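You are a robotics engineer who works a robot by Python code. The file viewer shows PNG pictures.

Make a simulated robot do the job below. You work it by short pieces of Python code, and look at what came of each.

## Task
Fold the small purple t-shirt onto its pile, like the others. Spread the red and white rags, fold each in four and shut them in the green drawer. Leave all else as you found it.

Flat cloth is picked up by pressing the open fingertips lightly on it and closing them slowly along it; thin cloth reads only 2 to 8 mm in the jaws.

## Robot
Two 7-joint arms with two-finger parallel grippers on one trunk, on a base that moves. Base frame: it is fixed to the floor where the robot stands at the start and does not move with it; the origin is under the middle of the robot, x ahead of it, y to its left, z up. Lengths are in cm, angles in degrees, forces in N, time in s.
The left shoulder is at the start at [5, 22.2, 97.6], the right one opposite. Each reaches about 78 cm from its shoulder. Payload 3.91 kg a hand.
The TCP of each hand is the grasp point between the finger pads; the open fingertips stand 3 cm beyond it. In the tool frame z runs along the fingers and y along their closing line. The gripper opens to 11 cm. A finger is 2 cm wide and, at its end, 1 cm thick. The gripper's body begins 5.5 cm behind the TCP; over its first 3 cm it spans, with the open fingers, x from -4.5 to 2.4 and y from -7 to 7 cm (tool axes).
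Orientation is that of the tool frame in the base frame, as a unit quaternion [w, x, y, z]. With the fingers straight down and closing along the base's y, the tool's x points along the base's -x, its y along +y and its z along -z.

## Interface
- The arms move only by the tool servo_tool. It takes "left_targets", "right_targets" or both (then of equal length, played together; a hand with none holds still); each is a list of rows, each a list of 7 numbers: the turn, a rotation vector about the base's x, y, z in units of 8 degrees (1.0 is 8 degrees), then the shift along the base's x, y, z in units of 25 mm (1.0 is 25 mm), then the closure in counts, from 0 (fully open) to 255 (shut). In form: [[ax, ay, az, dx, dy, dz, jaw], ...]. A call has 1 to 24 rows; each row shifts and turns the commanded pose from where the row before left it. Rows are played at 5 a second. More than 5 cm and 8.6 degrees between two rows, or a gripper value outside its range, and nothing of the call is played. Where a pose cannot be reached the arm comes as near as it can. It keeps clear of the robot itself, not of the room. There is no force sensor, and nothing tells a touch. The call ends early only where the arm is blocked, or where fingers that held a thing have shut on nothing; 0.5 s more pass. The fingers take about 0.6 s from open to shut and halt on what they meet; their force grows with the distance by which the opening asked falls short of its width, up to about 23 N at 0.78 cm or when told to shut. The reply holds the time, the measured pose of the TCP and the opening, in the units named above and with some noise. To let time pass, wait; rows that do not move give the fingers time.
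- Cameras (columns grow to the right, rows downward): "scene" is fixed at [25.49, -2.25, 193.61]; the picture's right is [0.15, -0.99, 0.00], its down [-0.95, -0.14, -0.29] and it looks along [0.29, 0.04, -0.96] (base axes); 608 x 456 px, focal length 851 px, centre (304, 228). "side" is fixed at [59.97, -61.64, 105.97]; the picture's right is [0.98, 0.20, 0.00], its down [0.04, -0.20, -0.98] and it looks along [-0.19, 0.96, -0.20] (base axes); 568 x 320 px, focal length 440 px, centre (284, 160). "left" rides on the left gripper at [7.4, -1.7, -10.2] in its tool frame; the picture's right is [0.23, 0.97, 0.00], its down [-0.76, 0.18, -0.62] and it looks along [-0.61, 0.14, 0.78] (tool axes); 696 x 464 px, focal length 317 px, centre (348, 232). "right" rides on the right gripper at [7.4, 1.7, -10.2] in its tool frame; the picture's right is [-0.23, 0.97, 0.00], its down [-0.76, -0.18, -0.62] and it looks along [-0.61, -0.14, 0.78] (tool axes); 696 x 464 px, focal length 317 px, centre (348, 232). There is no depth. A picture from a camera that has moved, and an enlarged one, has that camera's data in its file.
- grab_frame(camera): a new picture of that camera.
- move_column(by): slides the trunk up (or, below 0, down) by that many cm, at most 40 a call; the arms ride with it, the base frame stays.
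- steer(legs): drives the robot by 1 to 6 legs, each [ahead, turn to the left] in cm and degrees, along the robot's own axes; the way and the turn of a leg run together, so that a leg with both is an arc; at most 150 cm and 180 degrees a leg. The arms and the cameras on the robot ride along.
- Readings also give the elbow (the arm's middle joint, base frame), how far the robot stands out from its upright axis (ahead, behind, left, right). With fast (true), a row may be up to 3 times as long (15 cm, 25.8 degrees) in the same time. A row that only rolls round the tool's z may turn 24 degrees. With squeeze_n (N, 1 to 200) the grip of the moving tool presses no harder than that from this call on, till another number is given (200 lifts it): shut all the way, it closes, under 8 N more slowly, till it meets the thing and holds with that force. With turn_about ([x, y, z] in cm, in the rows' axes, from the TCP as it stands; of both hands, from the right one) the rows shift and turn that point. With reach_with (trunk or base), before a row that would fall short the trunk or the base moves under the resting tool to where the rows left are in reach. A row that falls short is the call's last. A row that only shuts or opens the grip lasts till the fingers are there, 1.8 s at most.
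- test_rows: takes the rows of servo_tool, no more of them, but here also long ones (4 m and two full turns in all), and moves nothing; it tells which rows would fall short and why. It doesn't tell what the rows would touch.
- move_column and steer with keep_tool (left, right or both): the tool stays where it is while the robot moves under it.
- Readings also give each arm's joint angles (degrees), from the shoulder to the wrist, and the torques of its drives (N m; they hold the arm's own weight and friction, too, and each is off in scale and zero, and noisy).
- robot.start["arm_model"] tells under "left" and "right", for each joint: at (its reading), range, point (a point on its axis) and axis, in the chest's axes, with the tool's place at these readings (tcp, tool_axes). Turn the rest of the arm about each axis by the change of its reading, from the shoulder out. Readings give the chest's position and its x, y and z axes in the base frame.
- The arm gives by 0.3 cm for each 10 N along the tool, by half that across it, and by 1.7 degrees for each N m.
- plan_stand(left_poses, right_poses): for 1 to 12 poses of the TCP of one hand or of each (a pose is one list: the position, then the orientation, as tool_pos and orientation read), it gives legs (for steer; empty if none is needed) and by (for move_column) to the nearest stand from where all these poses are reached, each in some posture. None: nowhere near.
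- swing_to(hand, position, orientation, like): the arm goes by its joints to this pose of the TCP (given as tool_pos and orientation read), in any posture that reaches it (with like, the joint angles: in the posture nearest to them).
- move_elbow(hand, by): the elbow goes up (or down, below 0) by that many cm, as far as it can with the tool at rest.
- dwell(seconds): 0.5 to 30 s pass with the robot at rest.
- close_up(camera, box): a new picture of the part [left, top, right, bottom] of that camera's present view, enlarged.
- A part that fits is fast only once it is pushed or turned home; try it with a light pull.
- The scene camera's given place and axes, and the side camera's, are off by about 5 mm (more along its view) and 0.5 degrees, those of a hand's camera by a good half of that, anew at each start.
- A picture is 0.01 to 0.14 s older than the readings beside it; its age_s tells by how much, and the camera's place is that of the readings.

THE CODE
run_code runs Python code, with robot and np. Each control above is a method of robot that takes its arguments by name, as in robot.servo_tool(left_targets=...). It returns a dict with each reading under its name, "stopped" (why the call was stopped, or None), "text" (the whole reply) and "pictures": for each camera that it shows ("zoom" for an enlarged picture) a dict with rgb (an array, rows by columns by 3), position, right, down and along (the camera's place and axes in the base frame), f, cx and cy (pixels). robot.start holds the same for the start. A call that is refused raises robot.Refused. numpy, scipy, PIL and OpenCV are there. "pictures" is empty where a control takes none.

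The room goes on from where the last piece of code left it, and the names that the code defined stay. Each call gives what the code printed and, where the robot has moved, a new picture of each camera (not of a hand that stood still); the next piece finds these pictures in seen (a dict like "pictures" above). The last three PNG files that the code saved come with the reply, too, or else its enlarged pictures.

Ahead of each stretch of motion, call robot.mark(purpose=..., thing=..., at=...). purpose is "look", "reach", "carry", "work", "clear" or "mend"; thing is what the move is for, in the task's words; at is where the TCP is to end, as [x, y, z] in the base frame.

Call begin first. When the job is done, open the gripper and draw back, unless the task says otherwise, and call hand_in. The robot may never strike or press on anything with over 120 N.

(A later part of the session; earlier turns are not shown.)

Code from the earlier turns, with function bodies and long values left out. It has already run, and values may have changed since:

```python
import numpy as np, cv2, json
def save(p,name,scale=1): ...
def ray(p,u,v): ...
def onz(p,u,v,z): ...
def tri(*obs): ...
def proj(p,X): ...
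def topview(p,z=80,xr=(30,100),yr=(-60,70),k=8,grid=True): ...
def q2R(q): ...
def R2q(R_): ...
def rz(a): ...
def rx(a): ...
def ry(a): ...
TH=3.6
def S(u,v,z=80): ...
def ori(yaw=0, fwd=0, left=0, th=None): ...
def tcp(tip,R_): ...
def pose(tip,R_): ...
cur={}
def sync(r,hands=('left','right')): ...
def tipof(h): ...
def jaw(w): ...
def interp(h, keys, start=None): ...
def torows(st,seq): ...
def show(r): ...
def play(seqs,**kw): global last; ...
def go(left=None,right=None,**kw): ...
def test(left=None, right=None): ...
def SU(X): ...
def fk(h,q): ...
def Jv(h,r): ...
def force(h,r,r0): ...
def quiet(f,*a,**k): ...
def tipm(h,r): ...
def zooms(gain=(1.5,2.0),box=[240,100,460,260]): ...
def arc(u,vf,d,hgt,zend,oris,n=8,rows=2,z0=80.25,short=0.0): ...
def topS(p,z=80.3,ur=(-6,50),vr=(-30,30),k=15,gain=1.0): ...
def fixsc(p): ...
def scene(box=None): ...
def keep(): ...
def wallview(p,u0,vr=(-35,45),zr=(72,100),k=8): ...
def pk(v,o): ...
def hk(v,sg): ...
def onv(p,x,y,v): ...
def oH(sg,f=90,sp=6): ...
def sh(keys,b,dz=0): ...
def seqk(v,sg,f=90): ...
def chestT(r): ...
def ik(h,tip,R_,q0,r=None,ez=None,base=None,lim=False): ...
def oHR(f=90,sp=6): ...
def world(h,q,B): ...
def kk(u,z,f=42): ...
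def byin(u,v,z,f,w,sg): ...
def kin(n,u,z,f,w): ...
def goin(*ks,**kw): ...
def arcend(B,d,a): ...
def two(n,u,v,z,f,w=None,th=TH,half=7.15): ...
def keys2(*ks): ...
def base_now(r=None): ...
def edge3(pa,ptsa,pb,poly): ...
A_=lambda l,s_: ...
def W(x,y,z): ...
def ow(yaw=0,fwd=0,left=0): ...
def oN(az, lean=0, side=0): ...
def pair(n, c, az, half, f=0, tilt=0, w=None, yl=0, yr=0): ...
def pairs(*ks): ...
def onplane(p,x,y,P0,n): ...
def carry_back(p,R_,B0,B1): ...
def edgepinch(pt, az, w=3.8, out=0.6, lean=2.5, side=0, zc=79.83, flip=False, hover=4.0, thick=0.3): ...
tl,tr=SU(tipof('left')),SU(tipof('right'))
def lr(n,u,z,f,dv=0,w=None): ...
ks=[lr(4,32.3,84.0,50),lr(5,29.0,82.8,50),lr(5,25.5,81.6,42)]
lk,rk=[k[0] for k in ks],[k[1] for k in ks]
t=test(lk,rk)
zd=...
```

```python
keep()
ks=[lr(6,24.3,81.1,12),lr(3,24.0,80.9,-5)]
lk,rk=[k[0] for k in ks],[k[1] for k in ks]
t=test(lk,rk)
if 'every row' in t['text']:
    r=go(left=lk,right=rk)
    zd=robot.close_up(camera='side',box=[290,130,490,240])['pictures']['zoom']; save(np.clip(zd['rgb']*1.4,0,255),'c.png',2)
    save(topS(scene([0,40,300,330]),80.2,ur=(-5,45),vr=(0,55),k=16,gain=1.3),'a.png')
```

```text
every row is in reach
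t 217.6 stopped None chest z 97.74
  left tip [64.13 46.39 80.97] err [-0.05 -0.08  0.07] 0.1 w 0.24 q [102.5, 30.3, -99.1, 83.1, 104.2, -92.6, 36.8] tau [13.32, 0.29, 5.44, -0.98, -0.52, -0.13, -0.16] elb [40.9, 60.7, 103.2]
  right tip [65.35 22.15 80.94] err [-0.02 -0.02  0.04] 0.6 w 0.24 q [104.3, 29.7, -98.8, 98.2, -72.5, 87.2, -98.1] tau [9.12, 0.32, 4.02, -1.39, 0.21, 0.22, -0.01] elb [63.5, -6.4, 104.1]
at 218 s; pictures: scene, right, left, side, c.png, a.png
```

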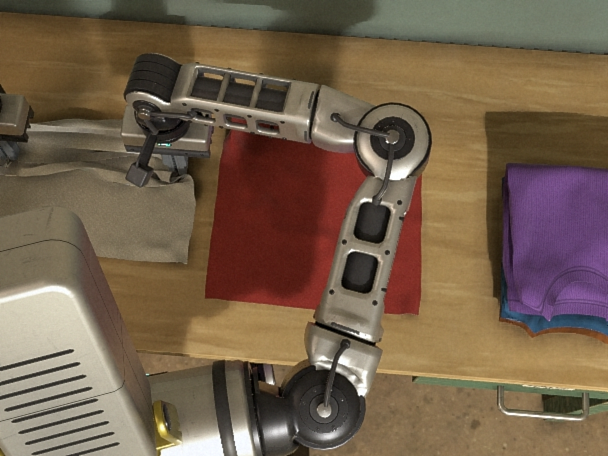

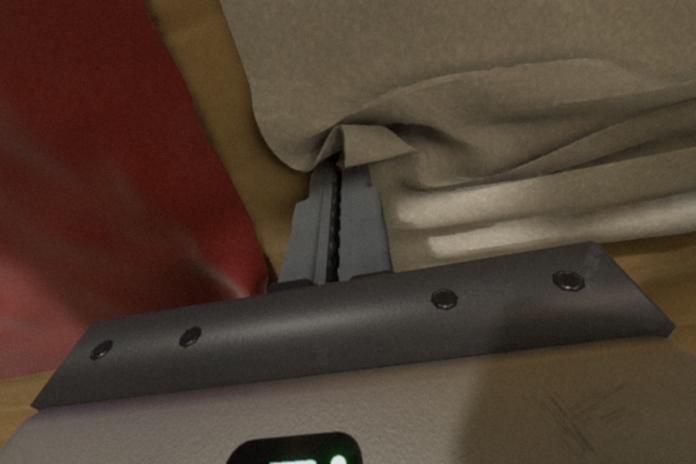

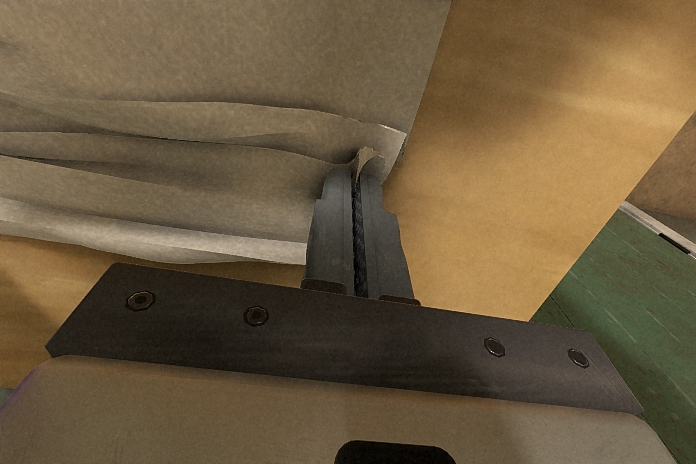

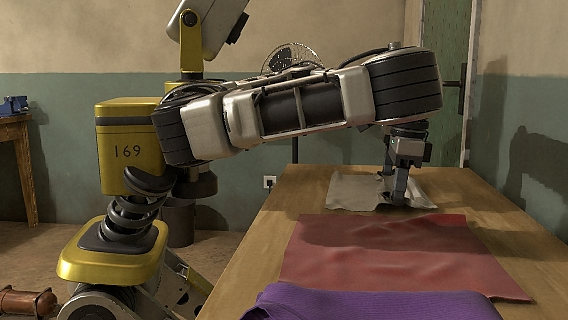

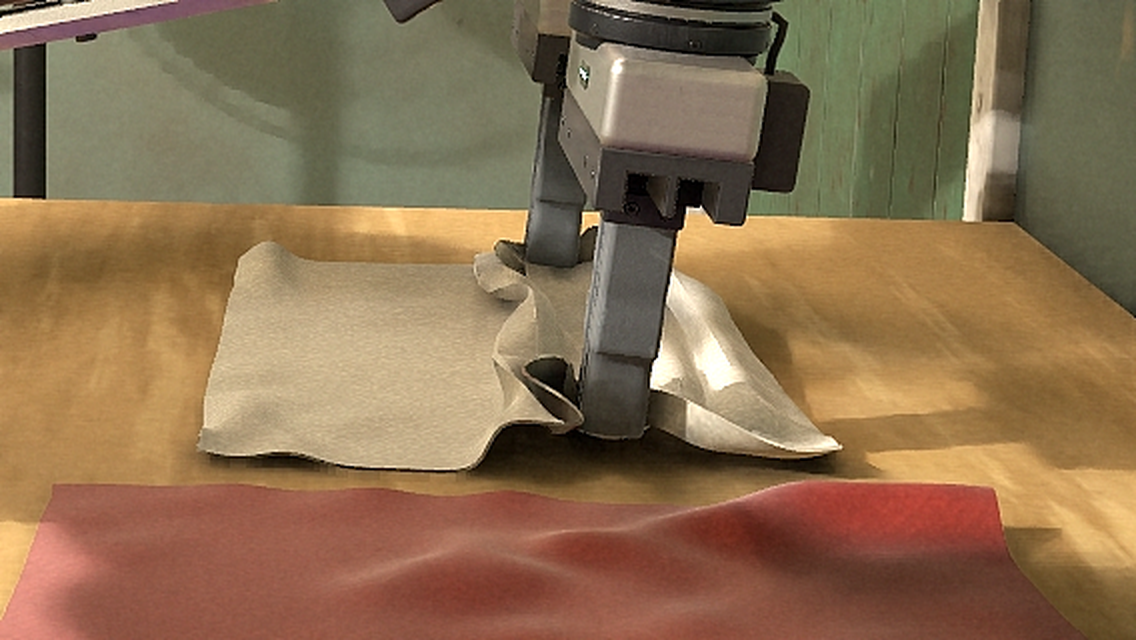

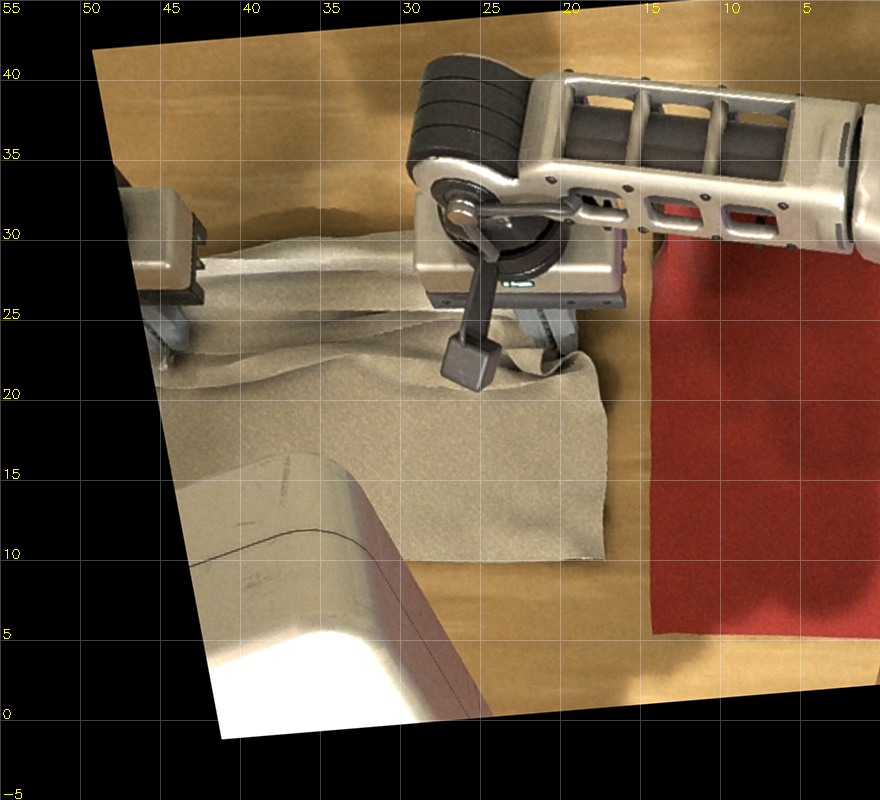

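```python
keep()
lk=[(3,S(24.0,45.2,80.9),ori(0,-2,0),2.6),(3,S(24,48.3,81.2),ori(0,0,0),3.0),(3,S(25,46,87),ori(0,0,0),6),(6,S(29.5,33.5,87),ori(0,0,0),10)]
rk=[(3,S(23.7,19.0,80.9),ori(0,-2,0),2.6),(3,S(23.7,16.9,81.3),ori(0,0,0),2.6),(3,S(21,18,87),ori(0,0,0),6),(6,S(13.5,30.5,85),ori(0,0,0),10)]
t=test(lk,rk)
if 'every row' in t['text']:
    robot.mark(purpose='mend',thing='white rag, smooth out the rucks',at=list(tcp(lk[-1][1],lk[-1][2])))
    r=go(left=lk,right=rk)
    zd=robot.close_up(camera='side',box=[290,130,490,240])['pictures']['zoom']; save(np.clip(zd['rgb']*1.4,0,255),'c.png',2)
```

```text
every row is in reach
t 221.3 stopped None chest z 97.67
  left tip [70.36 36.03 86.96] err [ 0.04 -0.06 -0.04] 0.3 w 9.96 q [107.6, 9.6, -96.9, 65.3, 107.6, -94.1, 40.2] tau [14.18, 1.94, 5.45, -1.2, -0.2, 0.19, -0.1] elb [46.3, 51.6, 106.4]
  right tip [54.6  32.11 85.03] err [0.05 0.01 0.03] 0.3 w 9.96 q [112.0, 8.6, -94.8, 99.3, -68.5, 85.2, -76.1] tau [8.69, 1.38, 4.09, -2.24, -0.03, -0.17, -0.02] elb [61.5, 4.1, 108.7]
at 221 s; pictures: scene, right, left, side, c.png
```

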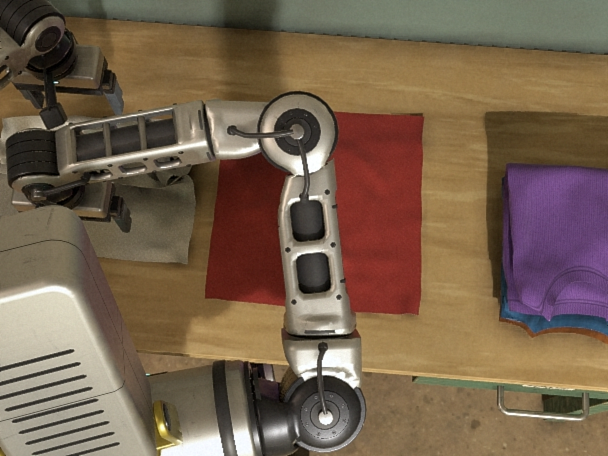

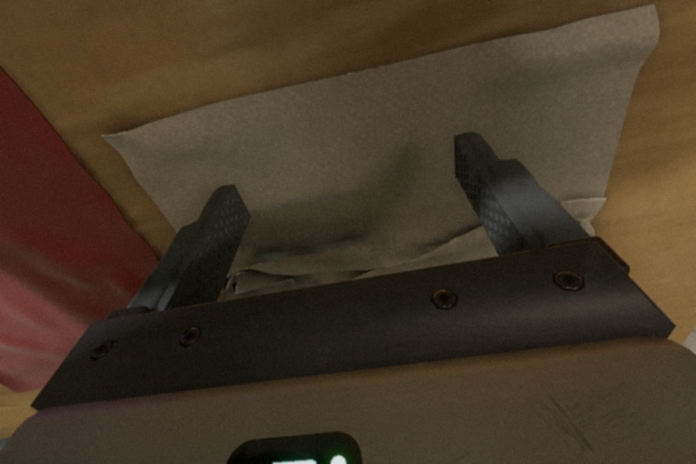

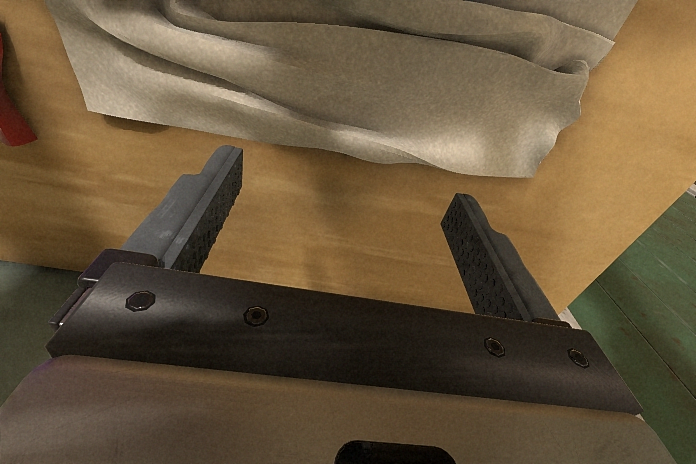

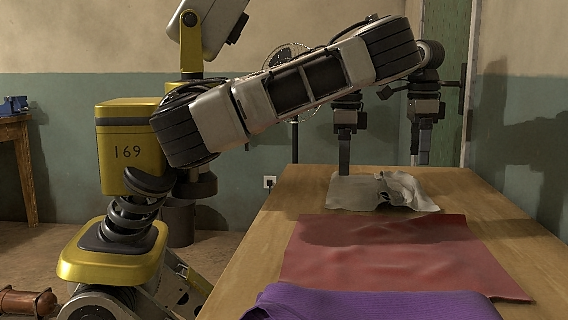

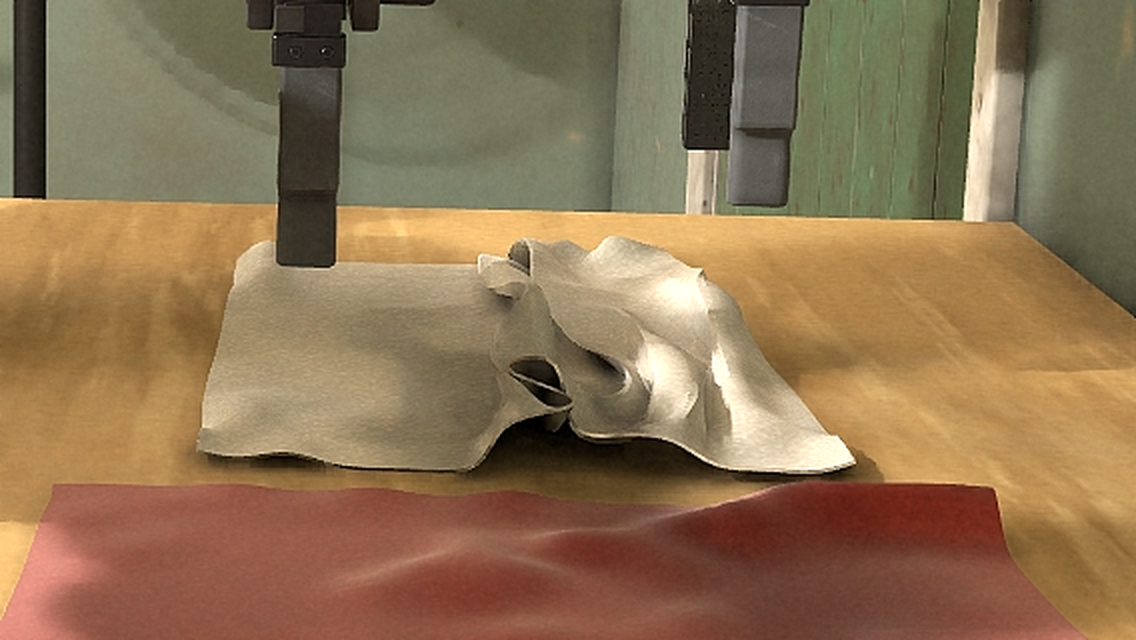

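```python
keep()
pl,pr=seen['left'],seen['right']
for uv in ((88,110),(230,137),(290,148),(340,160),(440,167),(535,177)): print(uv,SU(onz(pl,*uv,80.4)))
for uv in ((103,135),(350,73),(654,4)): print(uv,SU(onz(pr,*uv,80.4)))
```

```text
(88, 110) [31.7  17.72 80.4 ]
(230, 137) [31.47 26.16 80.4 ]
(290, 148) [31.33 30.   80.4 ]
(340, 160) [31.42 33.38 80.4 ]
(440, 167) [30.36 40.15 80.4 ]
(535, 177) [29.57 46.94 80.4 ]
(103, 135) [ 9.72 16.82 80.4 ]
(350, 73) [ 9.77 31.51 80.4 ]
(654, 4) [10.11 45.76 80.4 ]
at 221 s; pictures: none, as the robot has not moved
```

```python
lk=[(4,S(30.4,32.5,81.2),ori(0,0,0),10),(3,S(30.4,32.5,79.82),ori(0,0,0),10)]
rk=[(4,S(13.2,31.5,81.2),ori(0,0,0),10),(3,S(13.2,31.5,80.0),ori(0,0,0),10)]
rk2=[(12,S(3.7,31.5,80.0),ori(0,0,0),10)]
t=test(lk+lk[-1:],rk+rk2)
if 'every row' in t['text']:
    r=go(left=lk,right=rk+rk2)
    zd=robot.close_up(camera='side',box=[270,130,470,240])['pictures']['zoom']; save(np.clip(zd['rgb']*1.4,0,255),'c.png',2)
```

```text
every row is in reach
t 225.5 stopped None chest z 97.63
  left tip [71.34 35.11 80.23] err [ 0.05 -0.05  0.41] 0.4 w 9.94 q [100.7, 7.9, -98.8, 65.3, 102.5, -88.1, 41.4] tau [11.53, 1.07, 3.41, -0.46, -0.06, 0.36, -0.15] elb [47.5, 51.1, 102.8]
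  right tip [44.8  32.48 80.15] err [ 0.09 -0.    0.15] 0.1 w 9.96 q [111.5, -0.8, -96.7, 110.6, -71.8, 76.3, -57.0] tau [6.65, 0.75, 3.32, -1.23, 0.44, -0.35, 0.06] elb [60.1, 8.7, 108.3]
at 226 s; pictures: scene, right, left, side, c.png
```

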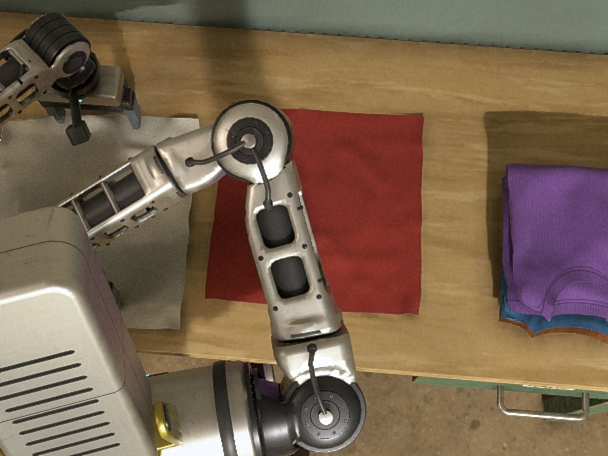

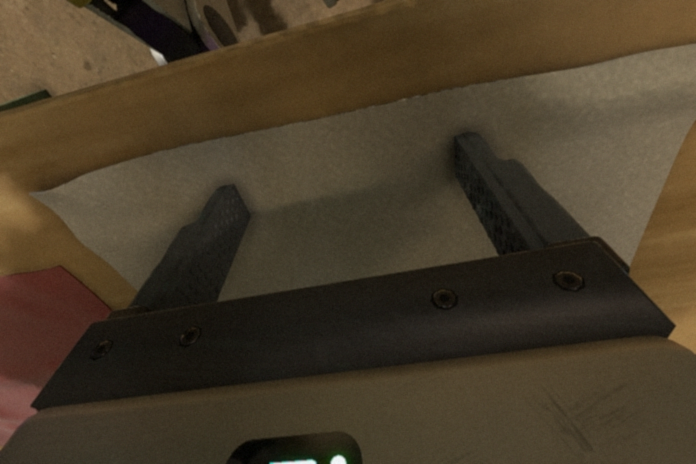

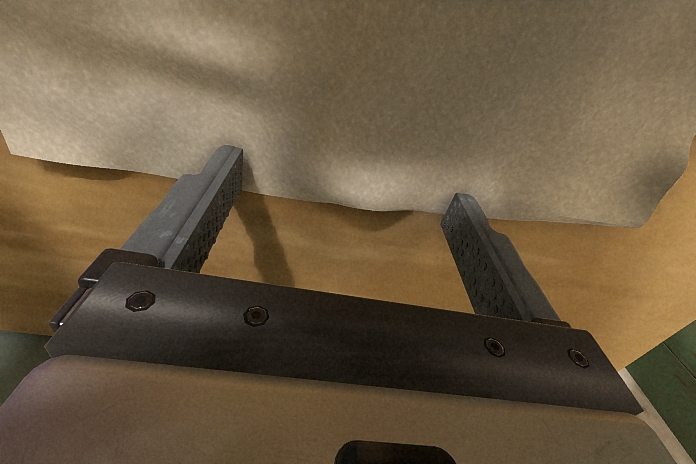

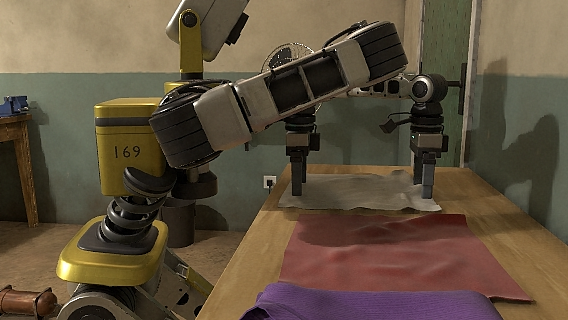

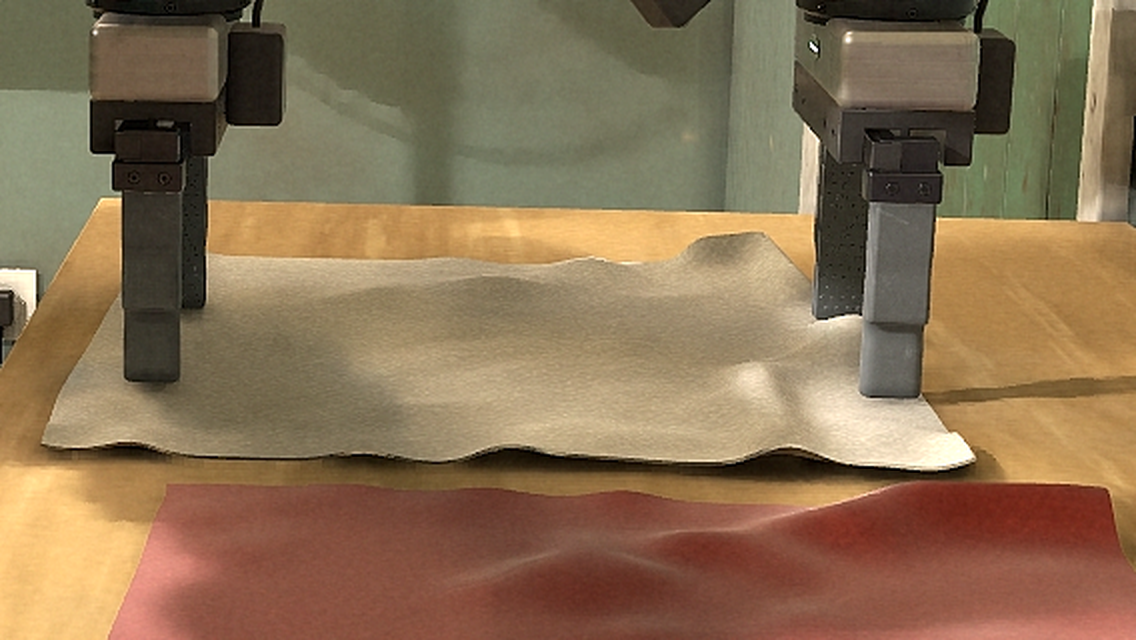

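```python
keep()
pr=seen['right']
for uv in ((30,192),(250,130),(410,98),(696,44)): print(uv,SU(onz(pr,*uv,80.3)))
lk=[(3,S(30.4,32.8,84.5),ori(0,0,0),10),(12,S(29,44.6,86),ori(-90,0,0),3.8)]
rk=[(3,S(4,31.3,84.5),ori(0,0,0),10),(5,S(12,21,87),ori(-36,0,0),7),(7,S(30,19.4,85.5),ori(-90,0,0),3.8)]
t=test(lk+lk[-1:],rk)
if 'every row' in t['text']:
    robot.mark(purpose='reach',thing='white rag, far corners',at=list(tcp(S(29,44.6,80),ori(-90))))
    r=go(left=lk,right=rk)
    save(topS(scene([0,40,300,340]),80.2,ur=(-5,45),vr=(0,55),k=16,gain=1.3),'a.png')
    zd=robot.close_up(camera='side',box=[270,130,470,240])['pictures']['zoom']; save(np.clip(zd['rgb']*1.4,0,255),'c.png',2)
```

```text
(30, 192) [ 0.67 16.56 80.3 ]
(250, 130) [ 0.24 28.11 80.3 ]
(410, 98) [ 0.47 34.82 80.3 ]
(696, 44) [ 0.94 45.04 80.3 ]
every row is in reach
t 229.2 stopped None chest z 97.72
  left tip [69.16 47.07 85.96] err [ 0.03 -0.05 -0.04] 0.3 w 3.84 q [103.7, 24.2, -93.2, 69.3, 101.1, -96.8, -59.8] tau [14.5, 0.21, 5.31, -0.53, -0.15, 0.07, -0.11] elb [42.8, 58.3, 104.2]
  right tip [71.77 22.02 85.49] err [ 0.06 -0.05 -0.01] 0.4 w 3.74 q [115.2, 26.3, -108.1, 86.1, -66.9, 85.5, -19.6] tau [10.76, -0.07, 4.07, -2.37, -0.08, -0.15, -0.01] elb [62.1, -5.2, 108.9]
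at 229 s; pictures: scene, right, left, side, a.png, c.png
```

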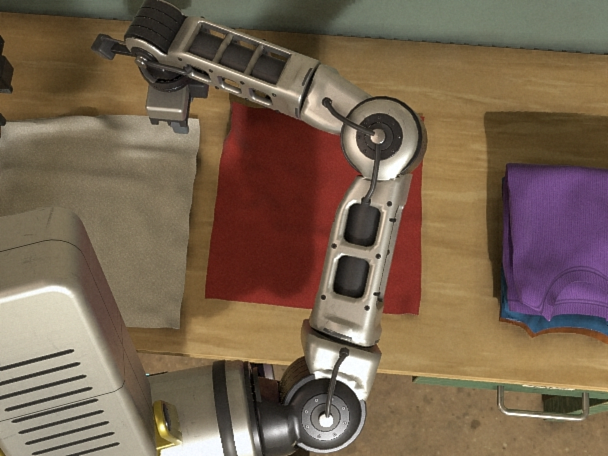

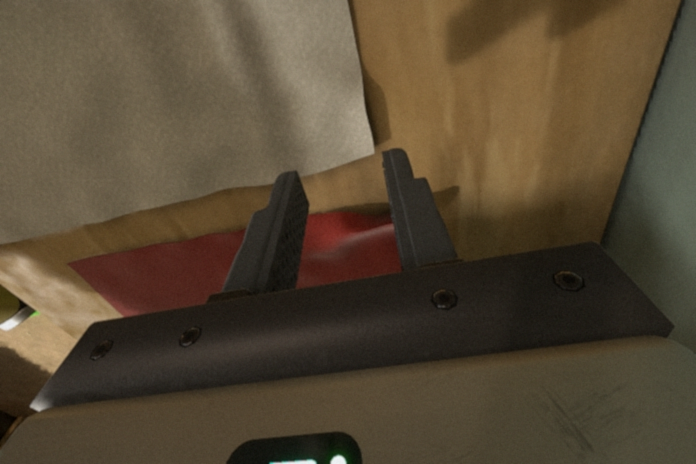

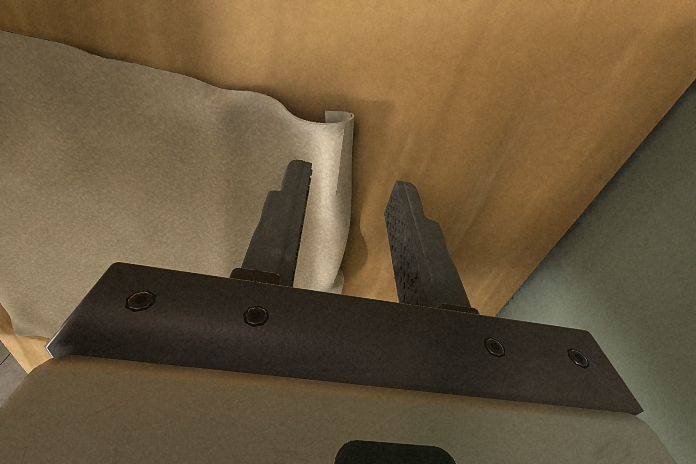

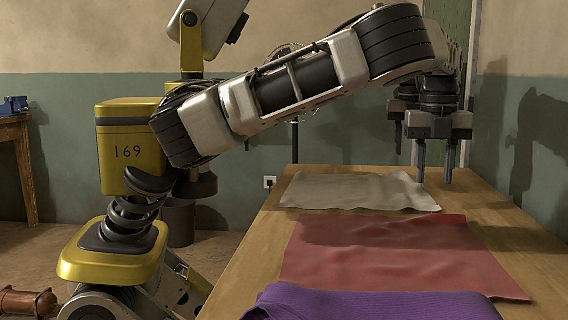

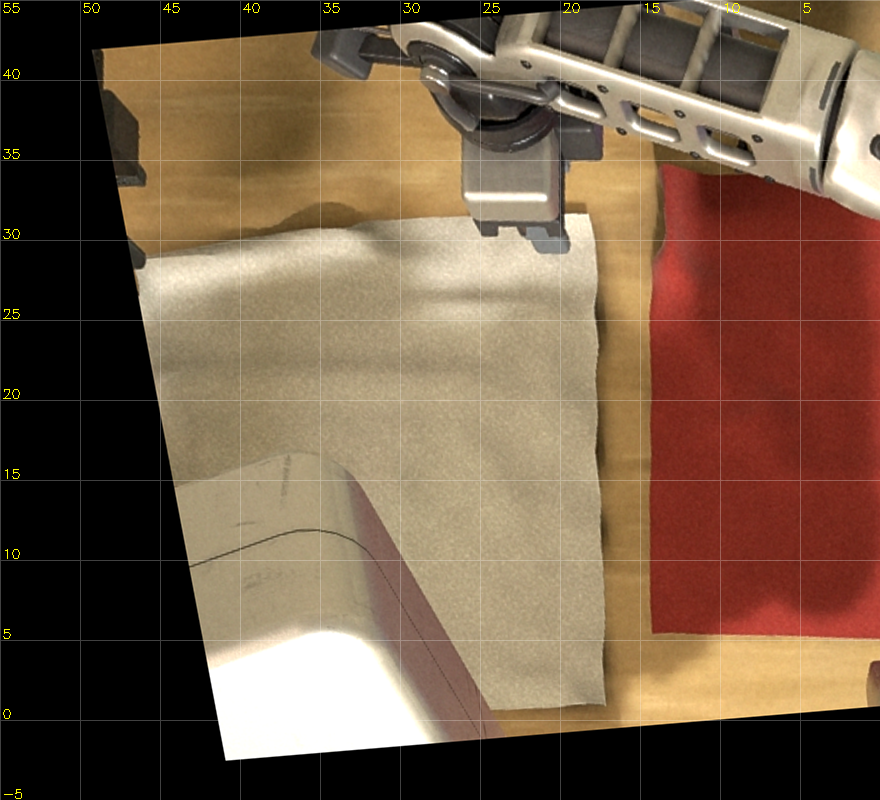

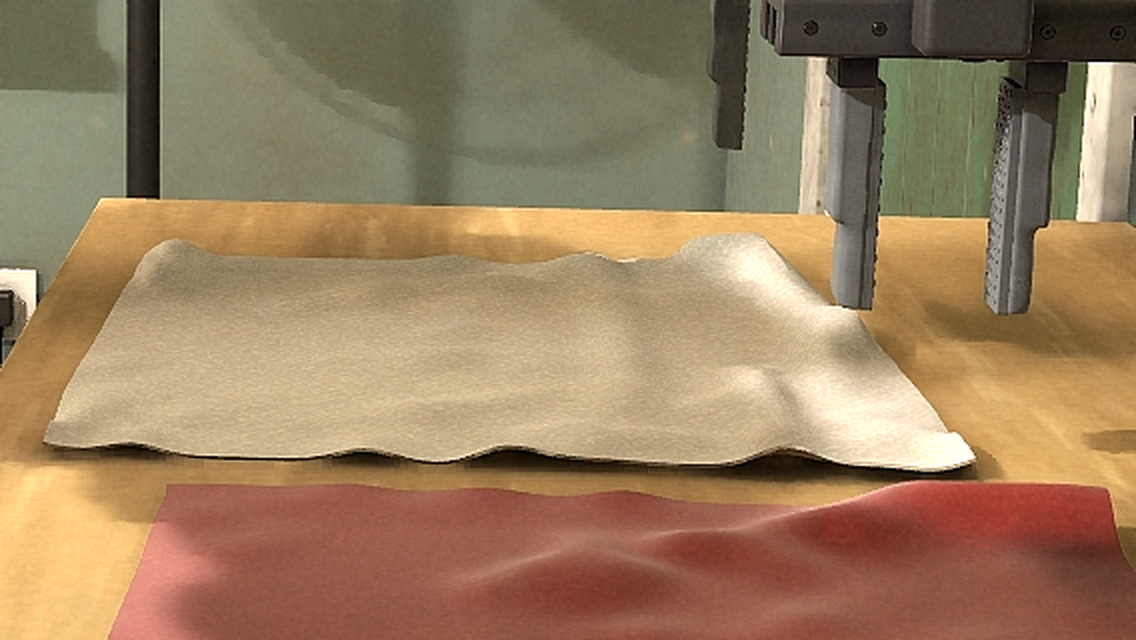

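```python
keep()
pl,pr=seen['left'],seen['right']
for uv,z in (((354,114),80.8),((325,111),80.15),((0,30),80.2),((150,66),80.2),((352,190),80.5)): print(uv,SU(onz(pl,*uv,z)))
for uv in ((374,153),(366,110),(0,245)): print(uv,SU(onz(pr,*uv,80.3)))
hl,dl,cl=edgepinch(S(29.0,44.7),TH+180,w=4.0,out=0.7,flip=True,hover=3)
hr,dr,cr=edgepinch(S(31.5,19.5),TH+180,w=3.8,flip=True,hover=3)
t=test([(0,)+hl,dl[1]],[(0,)+hr,dr[1]])
if 'every row' in t['text']:
    robot.mark(purpose='work',thing='white rag, pinch the far corners',at=list(tcp(cl[0][1],cl[0][2])))
    r=go(left=[(2,)+hl]+dl+cl,right=[(2,)+hr]+dr+cr)
    zooms(gain=(1.4,1.5),box=[200,60,500,280]); print([SU(tipof(h)) for h in cur])
```

```text
(354, 114) [28.88 46.11 80.8 ]
(325, 111) [27.24 45.68 80.15]
(0, 30) [10.4  45.94 80.2 ]
(150, 66) [17.59 45.91 80.2 ]
(352, 190) [29.98 41.02 80.5 ]
(374, 153) [31.32 18.21 80.3 ]
(366, 110) [31.34 20.88 80.3 ]
(0, 245) [ 1.84 17.25 80.3 ]
every row is in reach
t 234.1 stopped None chest z 97.76
  left tip [66.18 47.   80.17] err [ 0.02 -0.04  0.26] 0.4 w 0.29 q [97.9, 29.5, -94.0, 79.8, 98.1, -93.0, -55.0] tau [11.97, 0.48, 4.76, -0.68, -0.09, 0.17, -0.17] elb [41.5, 60.5, 101.3]
  right tip [70.26 22.08 80.13] err [-0.05  0.    0.22] 0.5 w 0.19 q [110.5, 26.7, -110.7, 89.8, -68.7, 79.8, -17.3] tau [8.58, -0.15, 2.93, -2.27, -0.39, -0.27, -0.01] elb [62.9, -5.2, 106.7]
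[array([26.  , 44.7 , 79.91]), array([28.6 , 19.5 , 79.91])]
at 234 s; pictures: scene, right, left, side, a.png, b.png
```

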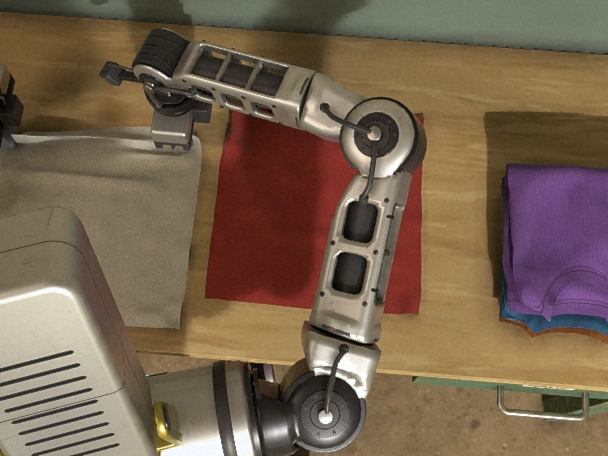

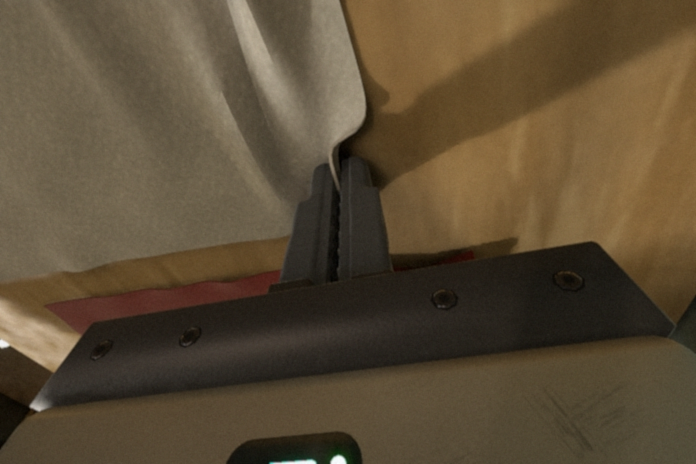

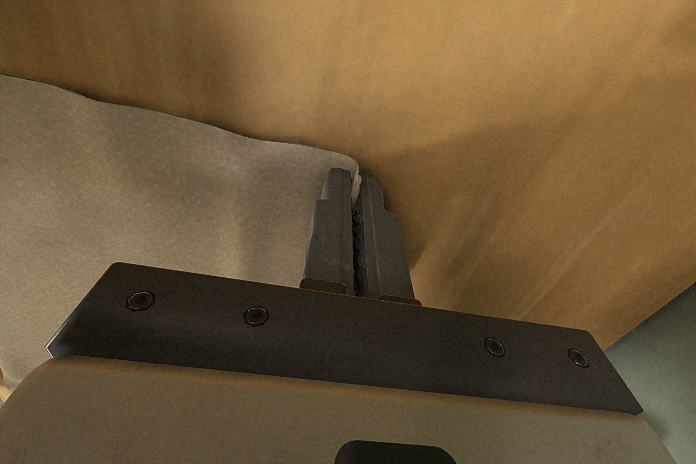

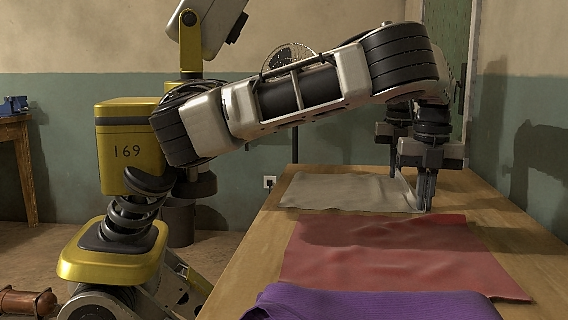

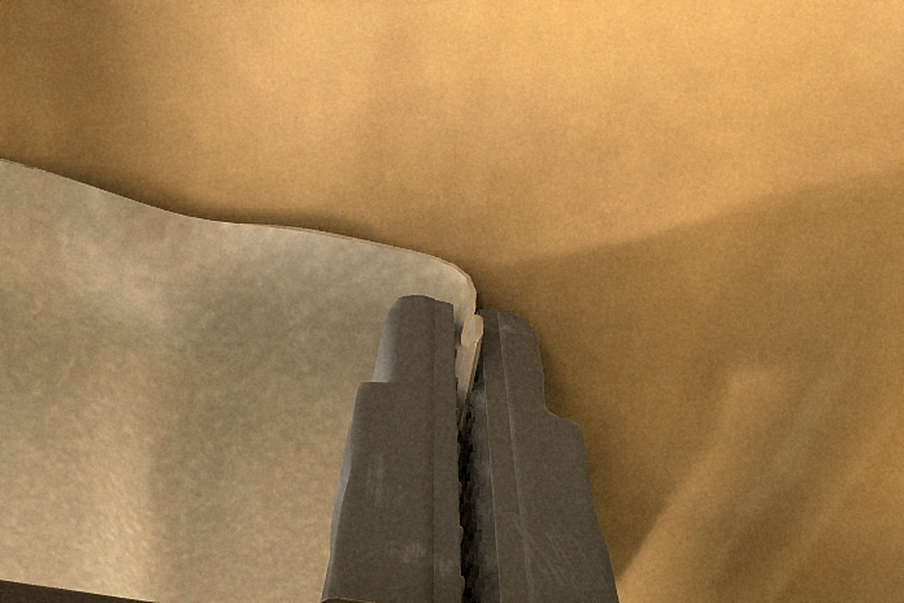

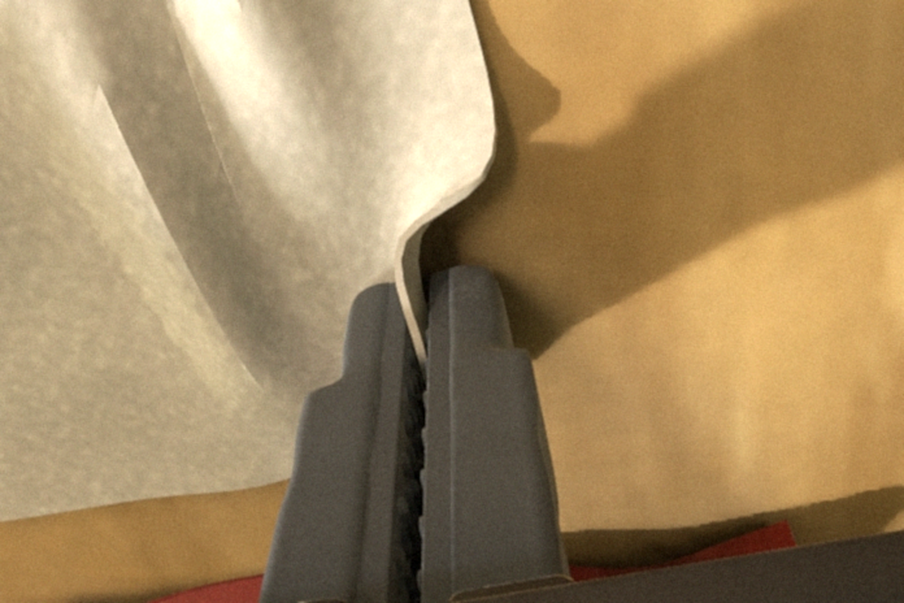

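```python
keep()
def foldarc(p0,p1,oris,zend=81.2,z0=80.15,n=8,rows=2,k=0.86):
    p0=np.array(p0,float);p1=np.array(p1,float);d=np.linalg.norm((p1-p0)[:2])/2;ks=[]
    for i in range(1,n+1):
        t=i/n;ph=np.pi*t;rad=1-0.08*abs(np.sin(2*ph))
        p=(p0+p1)/2+(p0-p1)/2*np.cos(ph)*rad; p[2]=z0+k*d*np.sin(ph)*rad+(zend-z0)*t
        ks.append((rows,p,oris(t),None))
    return ks
lk=foldarc(S(26.0,44.7),S(6.1,44.6),lambda t:ori(-90,-2.5+12.5*t,0))
rk=foldarc(S(28.6,19.5),S(3.6,18.8),lambda t:ori(-90,-2.5+9.5*t,0))
t=test(lk,rk)
if 'every row' in t['text']:
    robot.mark(purpose='work',thing='white rag, fold in half',at=list(tcp(lk[-1][1],lk[-1][2])))
    r=go(left=lk,right=rk)
    zd=robot.close_up(camera='side',box=[250,130,420,240])['pictures']['zoom']; save(np.clip(zd['rgb']*1.4,0,255),'c.png',2)
```

```text
every row is in reach
t 237.8 stopped None chest z 97.67
  left tip [46.26 45.65 81.22] err [-0.03 -0.03  0.02] 0.4 w 0.29 q [104.2, 64.4, -91.4, 140.8, 94.1, -87.4, -28.6] tau [7.06, -0.89, 4.91, -1.76, -0.57, 0.01, -0.2] elb [25.6, 68.9, 101.2]
  right tip [45.3  19.8  81.31] err [-0.1  -0.02  0.11] 0.7 w 0.19 q [131.1, 16.2, -104.4, 139.8, -69.3, 64.4, 39.1] tau [5.28, 0.44, 1.65, -1.23, 0.47, 0.26, -0.03] elb [57.8, -1.4, 116.4]
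at 238 s; pictures: scene, right, left, side, c.png
```

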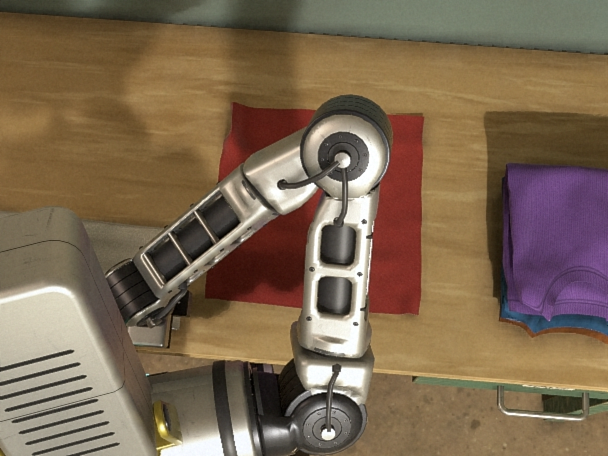

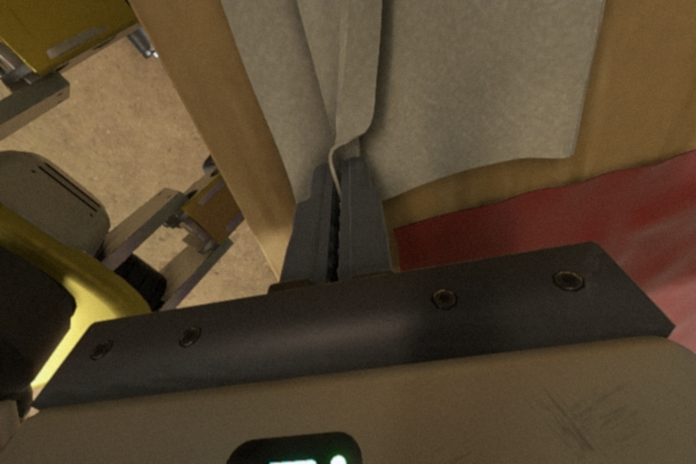

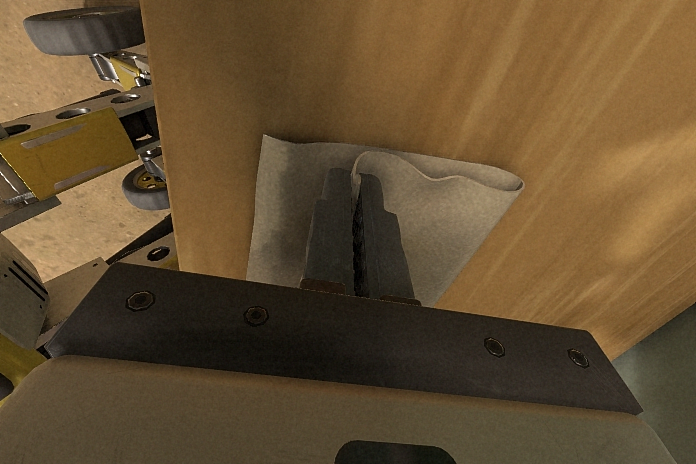

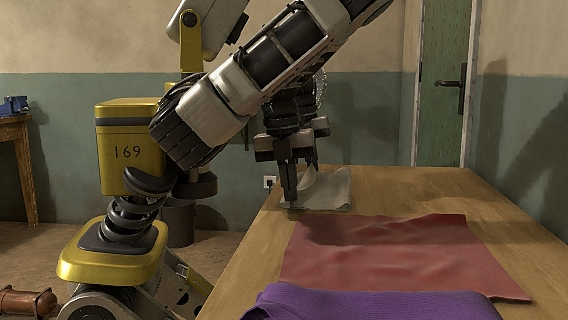

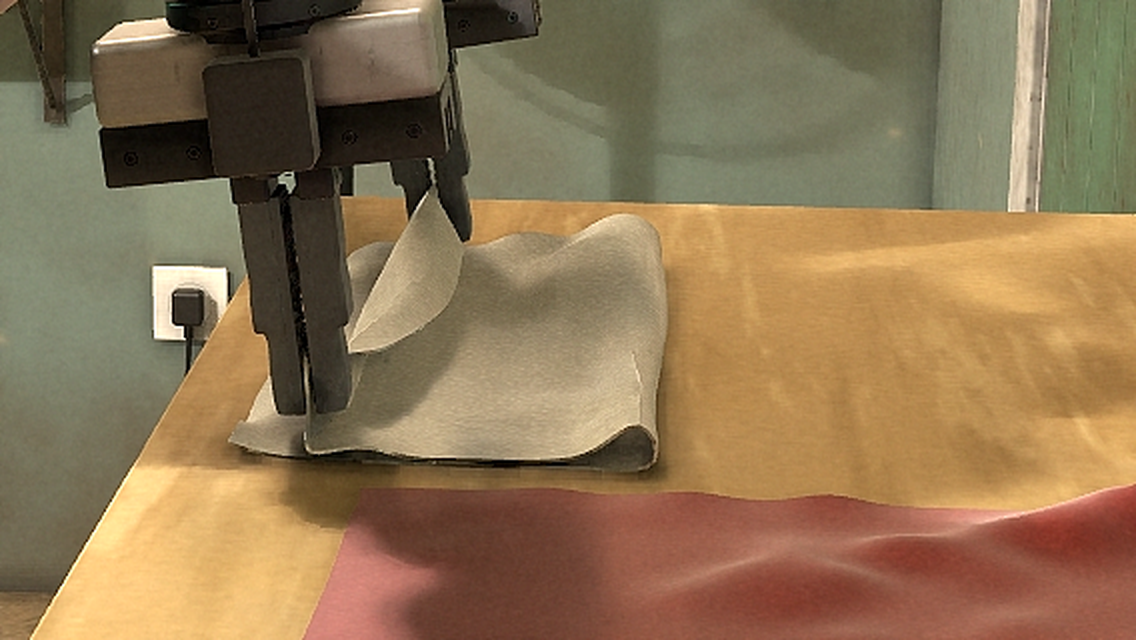

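```python
keep()
lk=[(3,S(5.2,44.6,80.85),ori(-90,2,0),2.6),(7,S(-1.6,44.6,80.85),ori(-90,-14,0),2.6),(4,S(3,46,87),ori(-90,-6,0),3.0)]
rk=[(3,S(2.8,18.8,80.9),ori(-90,-2,0),2.4),(7,S(-1.2,18.8,80.9),ori(-90,-14,0),2.4),(4,S(4,19,87),ori(-90,-6,0),3.0)]
t=test(lk,rk)
if 'every row' in t['text']:
    robot.mark(purpose='clear',thing='white rag',at=list(tcp(lk[-1][1],lk[-1][2])))
    r=go(left=lk,right=rk)
    zd=robot.close_up(camera='side',box=[250,130,420,240])['pictures']['zoom']; save(np.clip(zd['rgb']*1.4,0,255),'c.png',2)
```

```text
every row is in reach
t 241.5 stopped None chest z 97.66
  left tip [43.12 46.88 86.98] err [ 0.01 -0.02 -0.02] 0.2 w 2.88 q [111.0, 61.1, -87.5, 130.0, 116.5, -102.5, -33.3] tau [8.1, -0.45, 5.09, -1.73, -0.23, 0.1, -0.05] elb [26.6, 68.3, 103.5]
  right tip [45.84 20.03 86.98] err [ 0.06 -0.01 -0.02] 0.6 w 3.0 q [127.1, 26.5, -97.2, 129.7, -51.9, 74.6, 20.9] tau [6.38, -0.14, 3.08, -3.71, 0.05, -0.07, -0.02] elb [59.2, -6.2, 114.1]
at 241 s; pictures: scene, right, left, side, c.png
```

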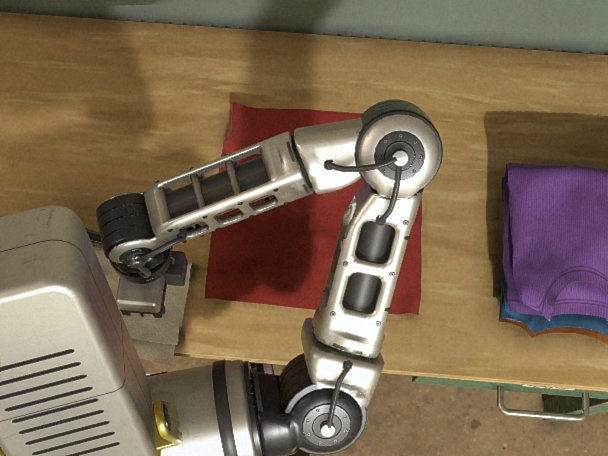

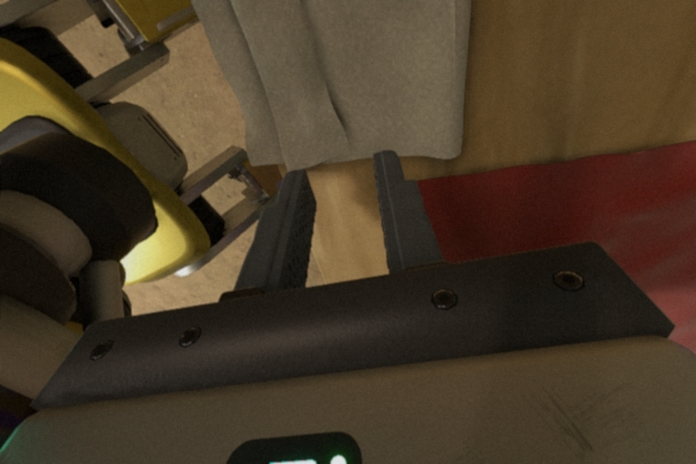

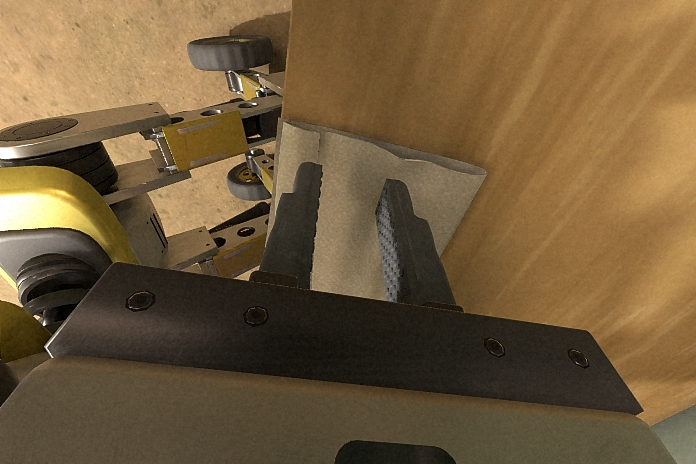

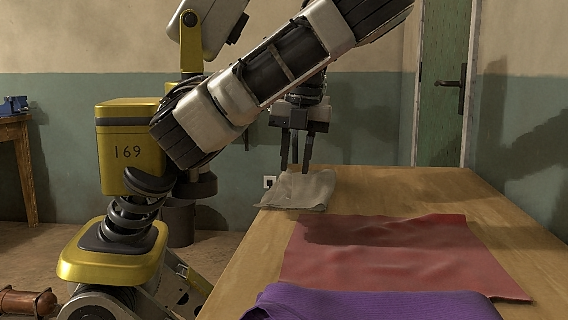

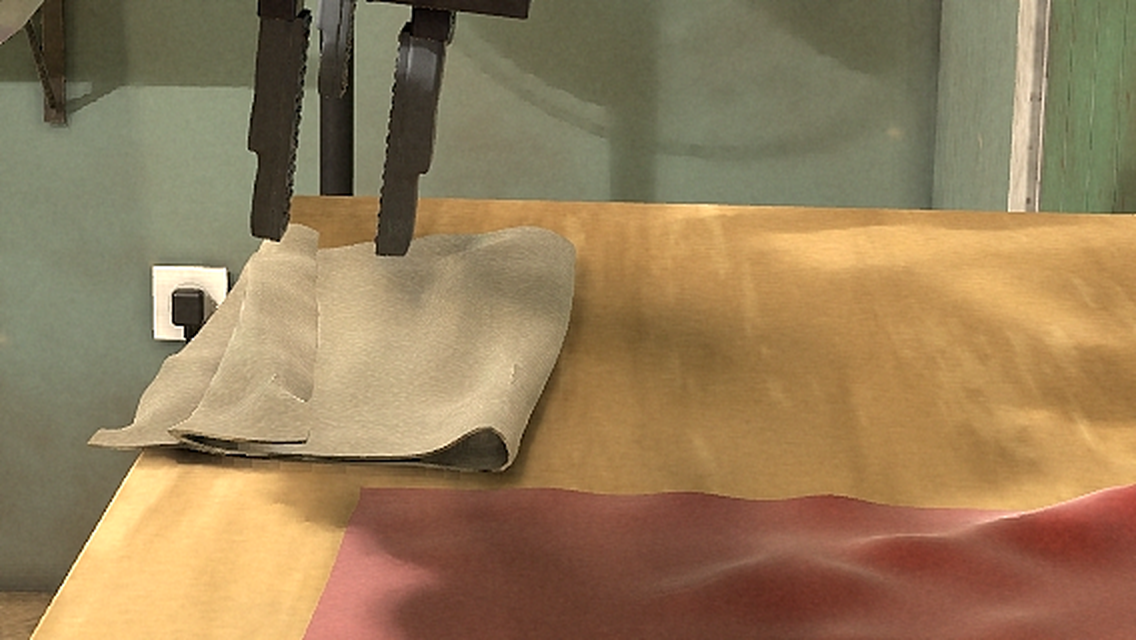

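```python
keep()
zl=robot.close_up(camera='left',box=[255,95,505,260])['pictures']['zoom']; save(np.clip(zl['rgb']*1.7,0,255),'a.png',1.6)
zr=robot.close_up(camera='right',box=[180,0,490,200])['pictures']['zoom']; save(np.clip(zr['rgb']*1.7,0,255),'b.png',1.6)
pl,pr=seen['left'],seen['right']
for uv in ((282,119),(283,124),(320,131),(487,172),(317,250)): print('L',uv,SU(onz(pl,*uv,80.7)))
for uv in ((250,165),(288,170),(353,160),(330,95),(297,0),(233,0),(195,5),(461,157)): print('R',uv,SU(onz(pr,*uv,80.6)))
for uv in ((88,441),(168,431),(308,441),(310,400),(508,465)): print(uv,onv(zd,uv[0]/2,uv[1]/2,17.4))
```

```text
L (282, 119) [-1.97 45.75 80.7 ]
L (283, 124) [-1.87 45.45 80.7 ]
L (320, 131) [ 0.5  45.63 80.7 ]
L (487, 172) [11.6  45.85 80.7 ]
L (317, 250) [ 1.98 35.74 80.7 ]
R (250, 165) [-4.17 18.01 80.6 ]
R (288, 170) [-1.57 17.17 80.6 ]
R (353, 160) [ 3.13 17.13 80.6 ]
R (330, 95) [ 2.68 21.48 80.6 ]
R (297, 0) [ 2.22 26.25 80.6 ]
R (233, 0) [-1.07 26.98 80.6 ]
R (195, 5) [-3.19 27.24 80.6 ]
R (461, 157) [10.05 16.15 80.6 ]
(88, 441) [-4.25 17.4  79.75]
(168, 431) [-1.51 17.4  80.21]
(308, 441) [ 3.2  17.4  80.07]
(310, 400) [ 3.27 17.4  81.49]
(508, 465) [ 9.84 17.4  79.53]
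at 241 s; pictures: a.png, b.png
```

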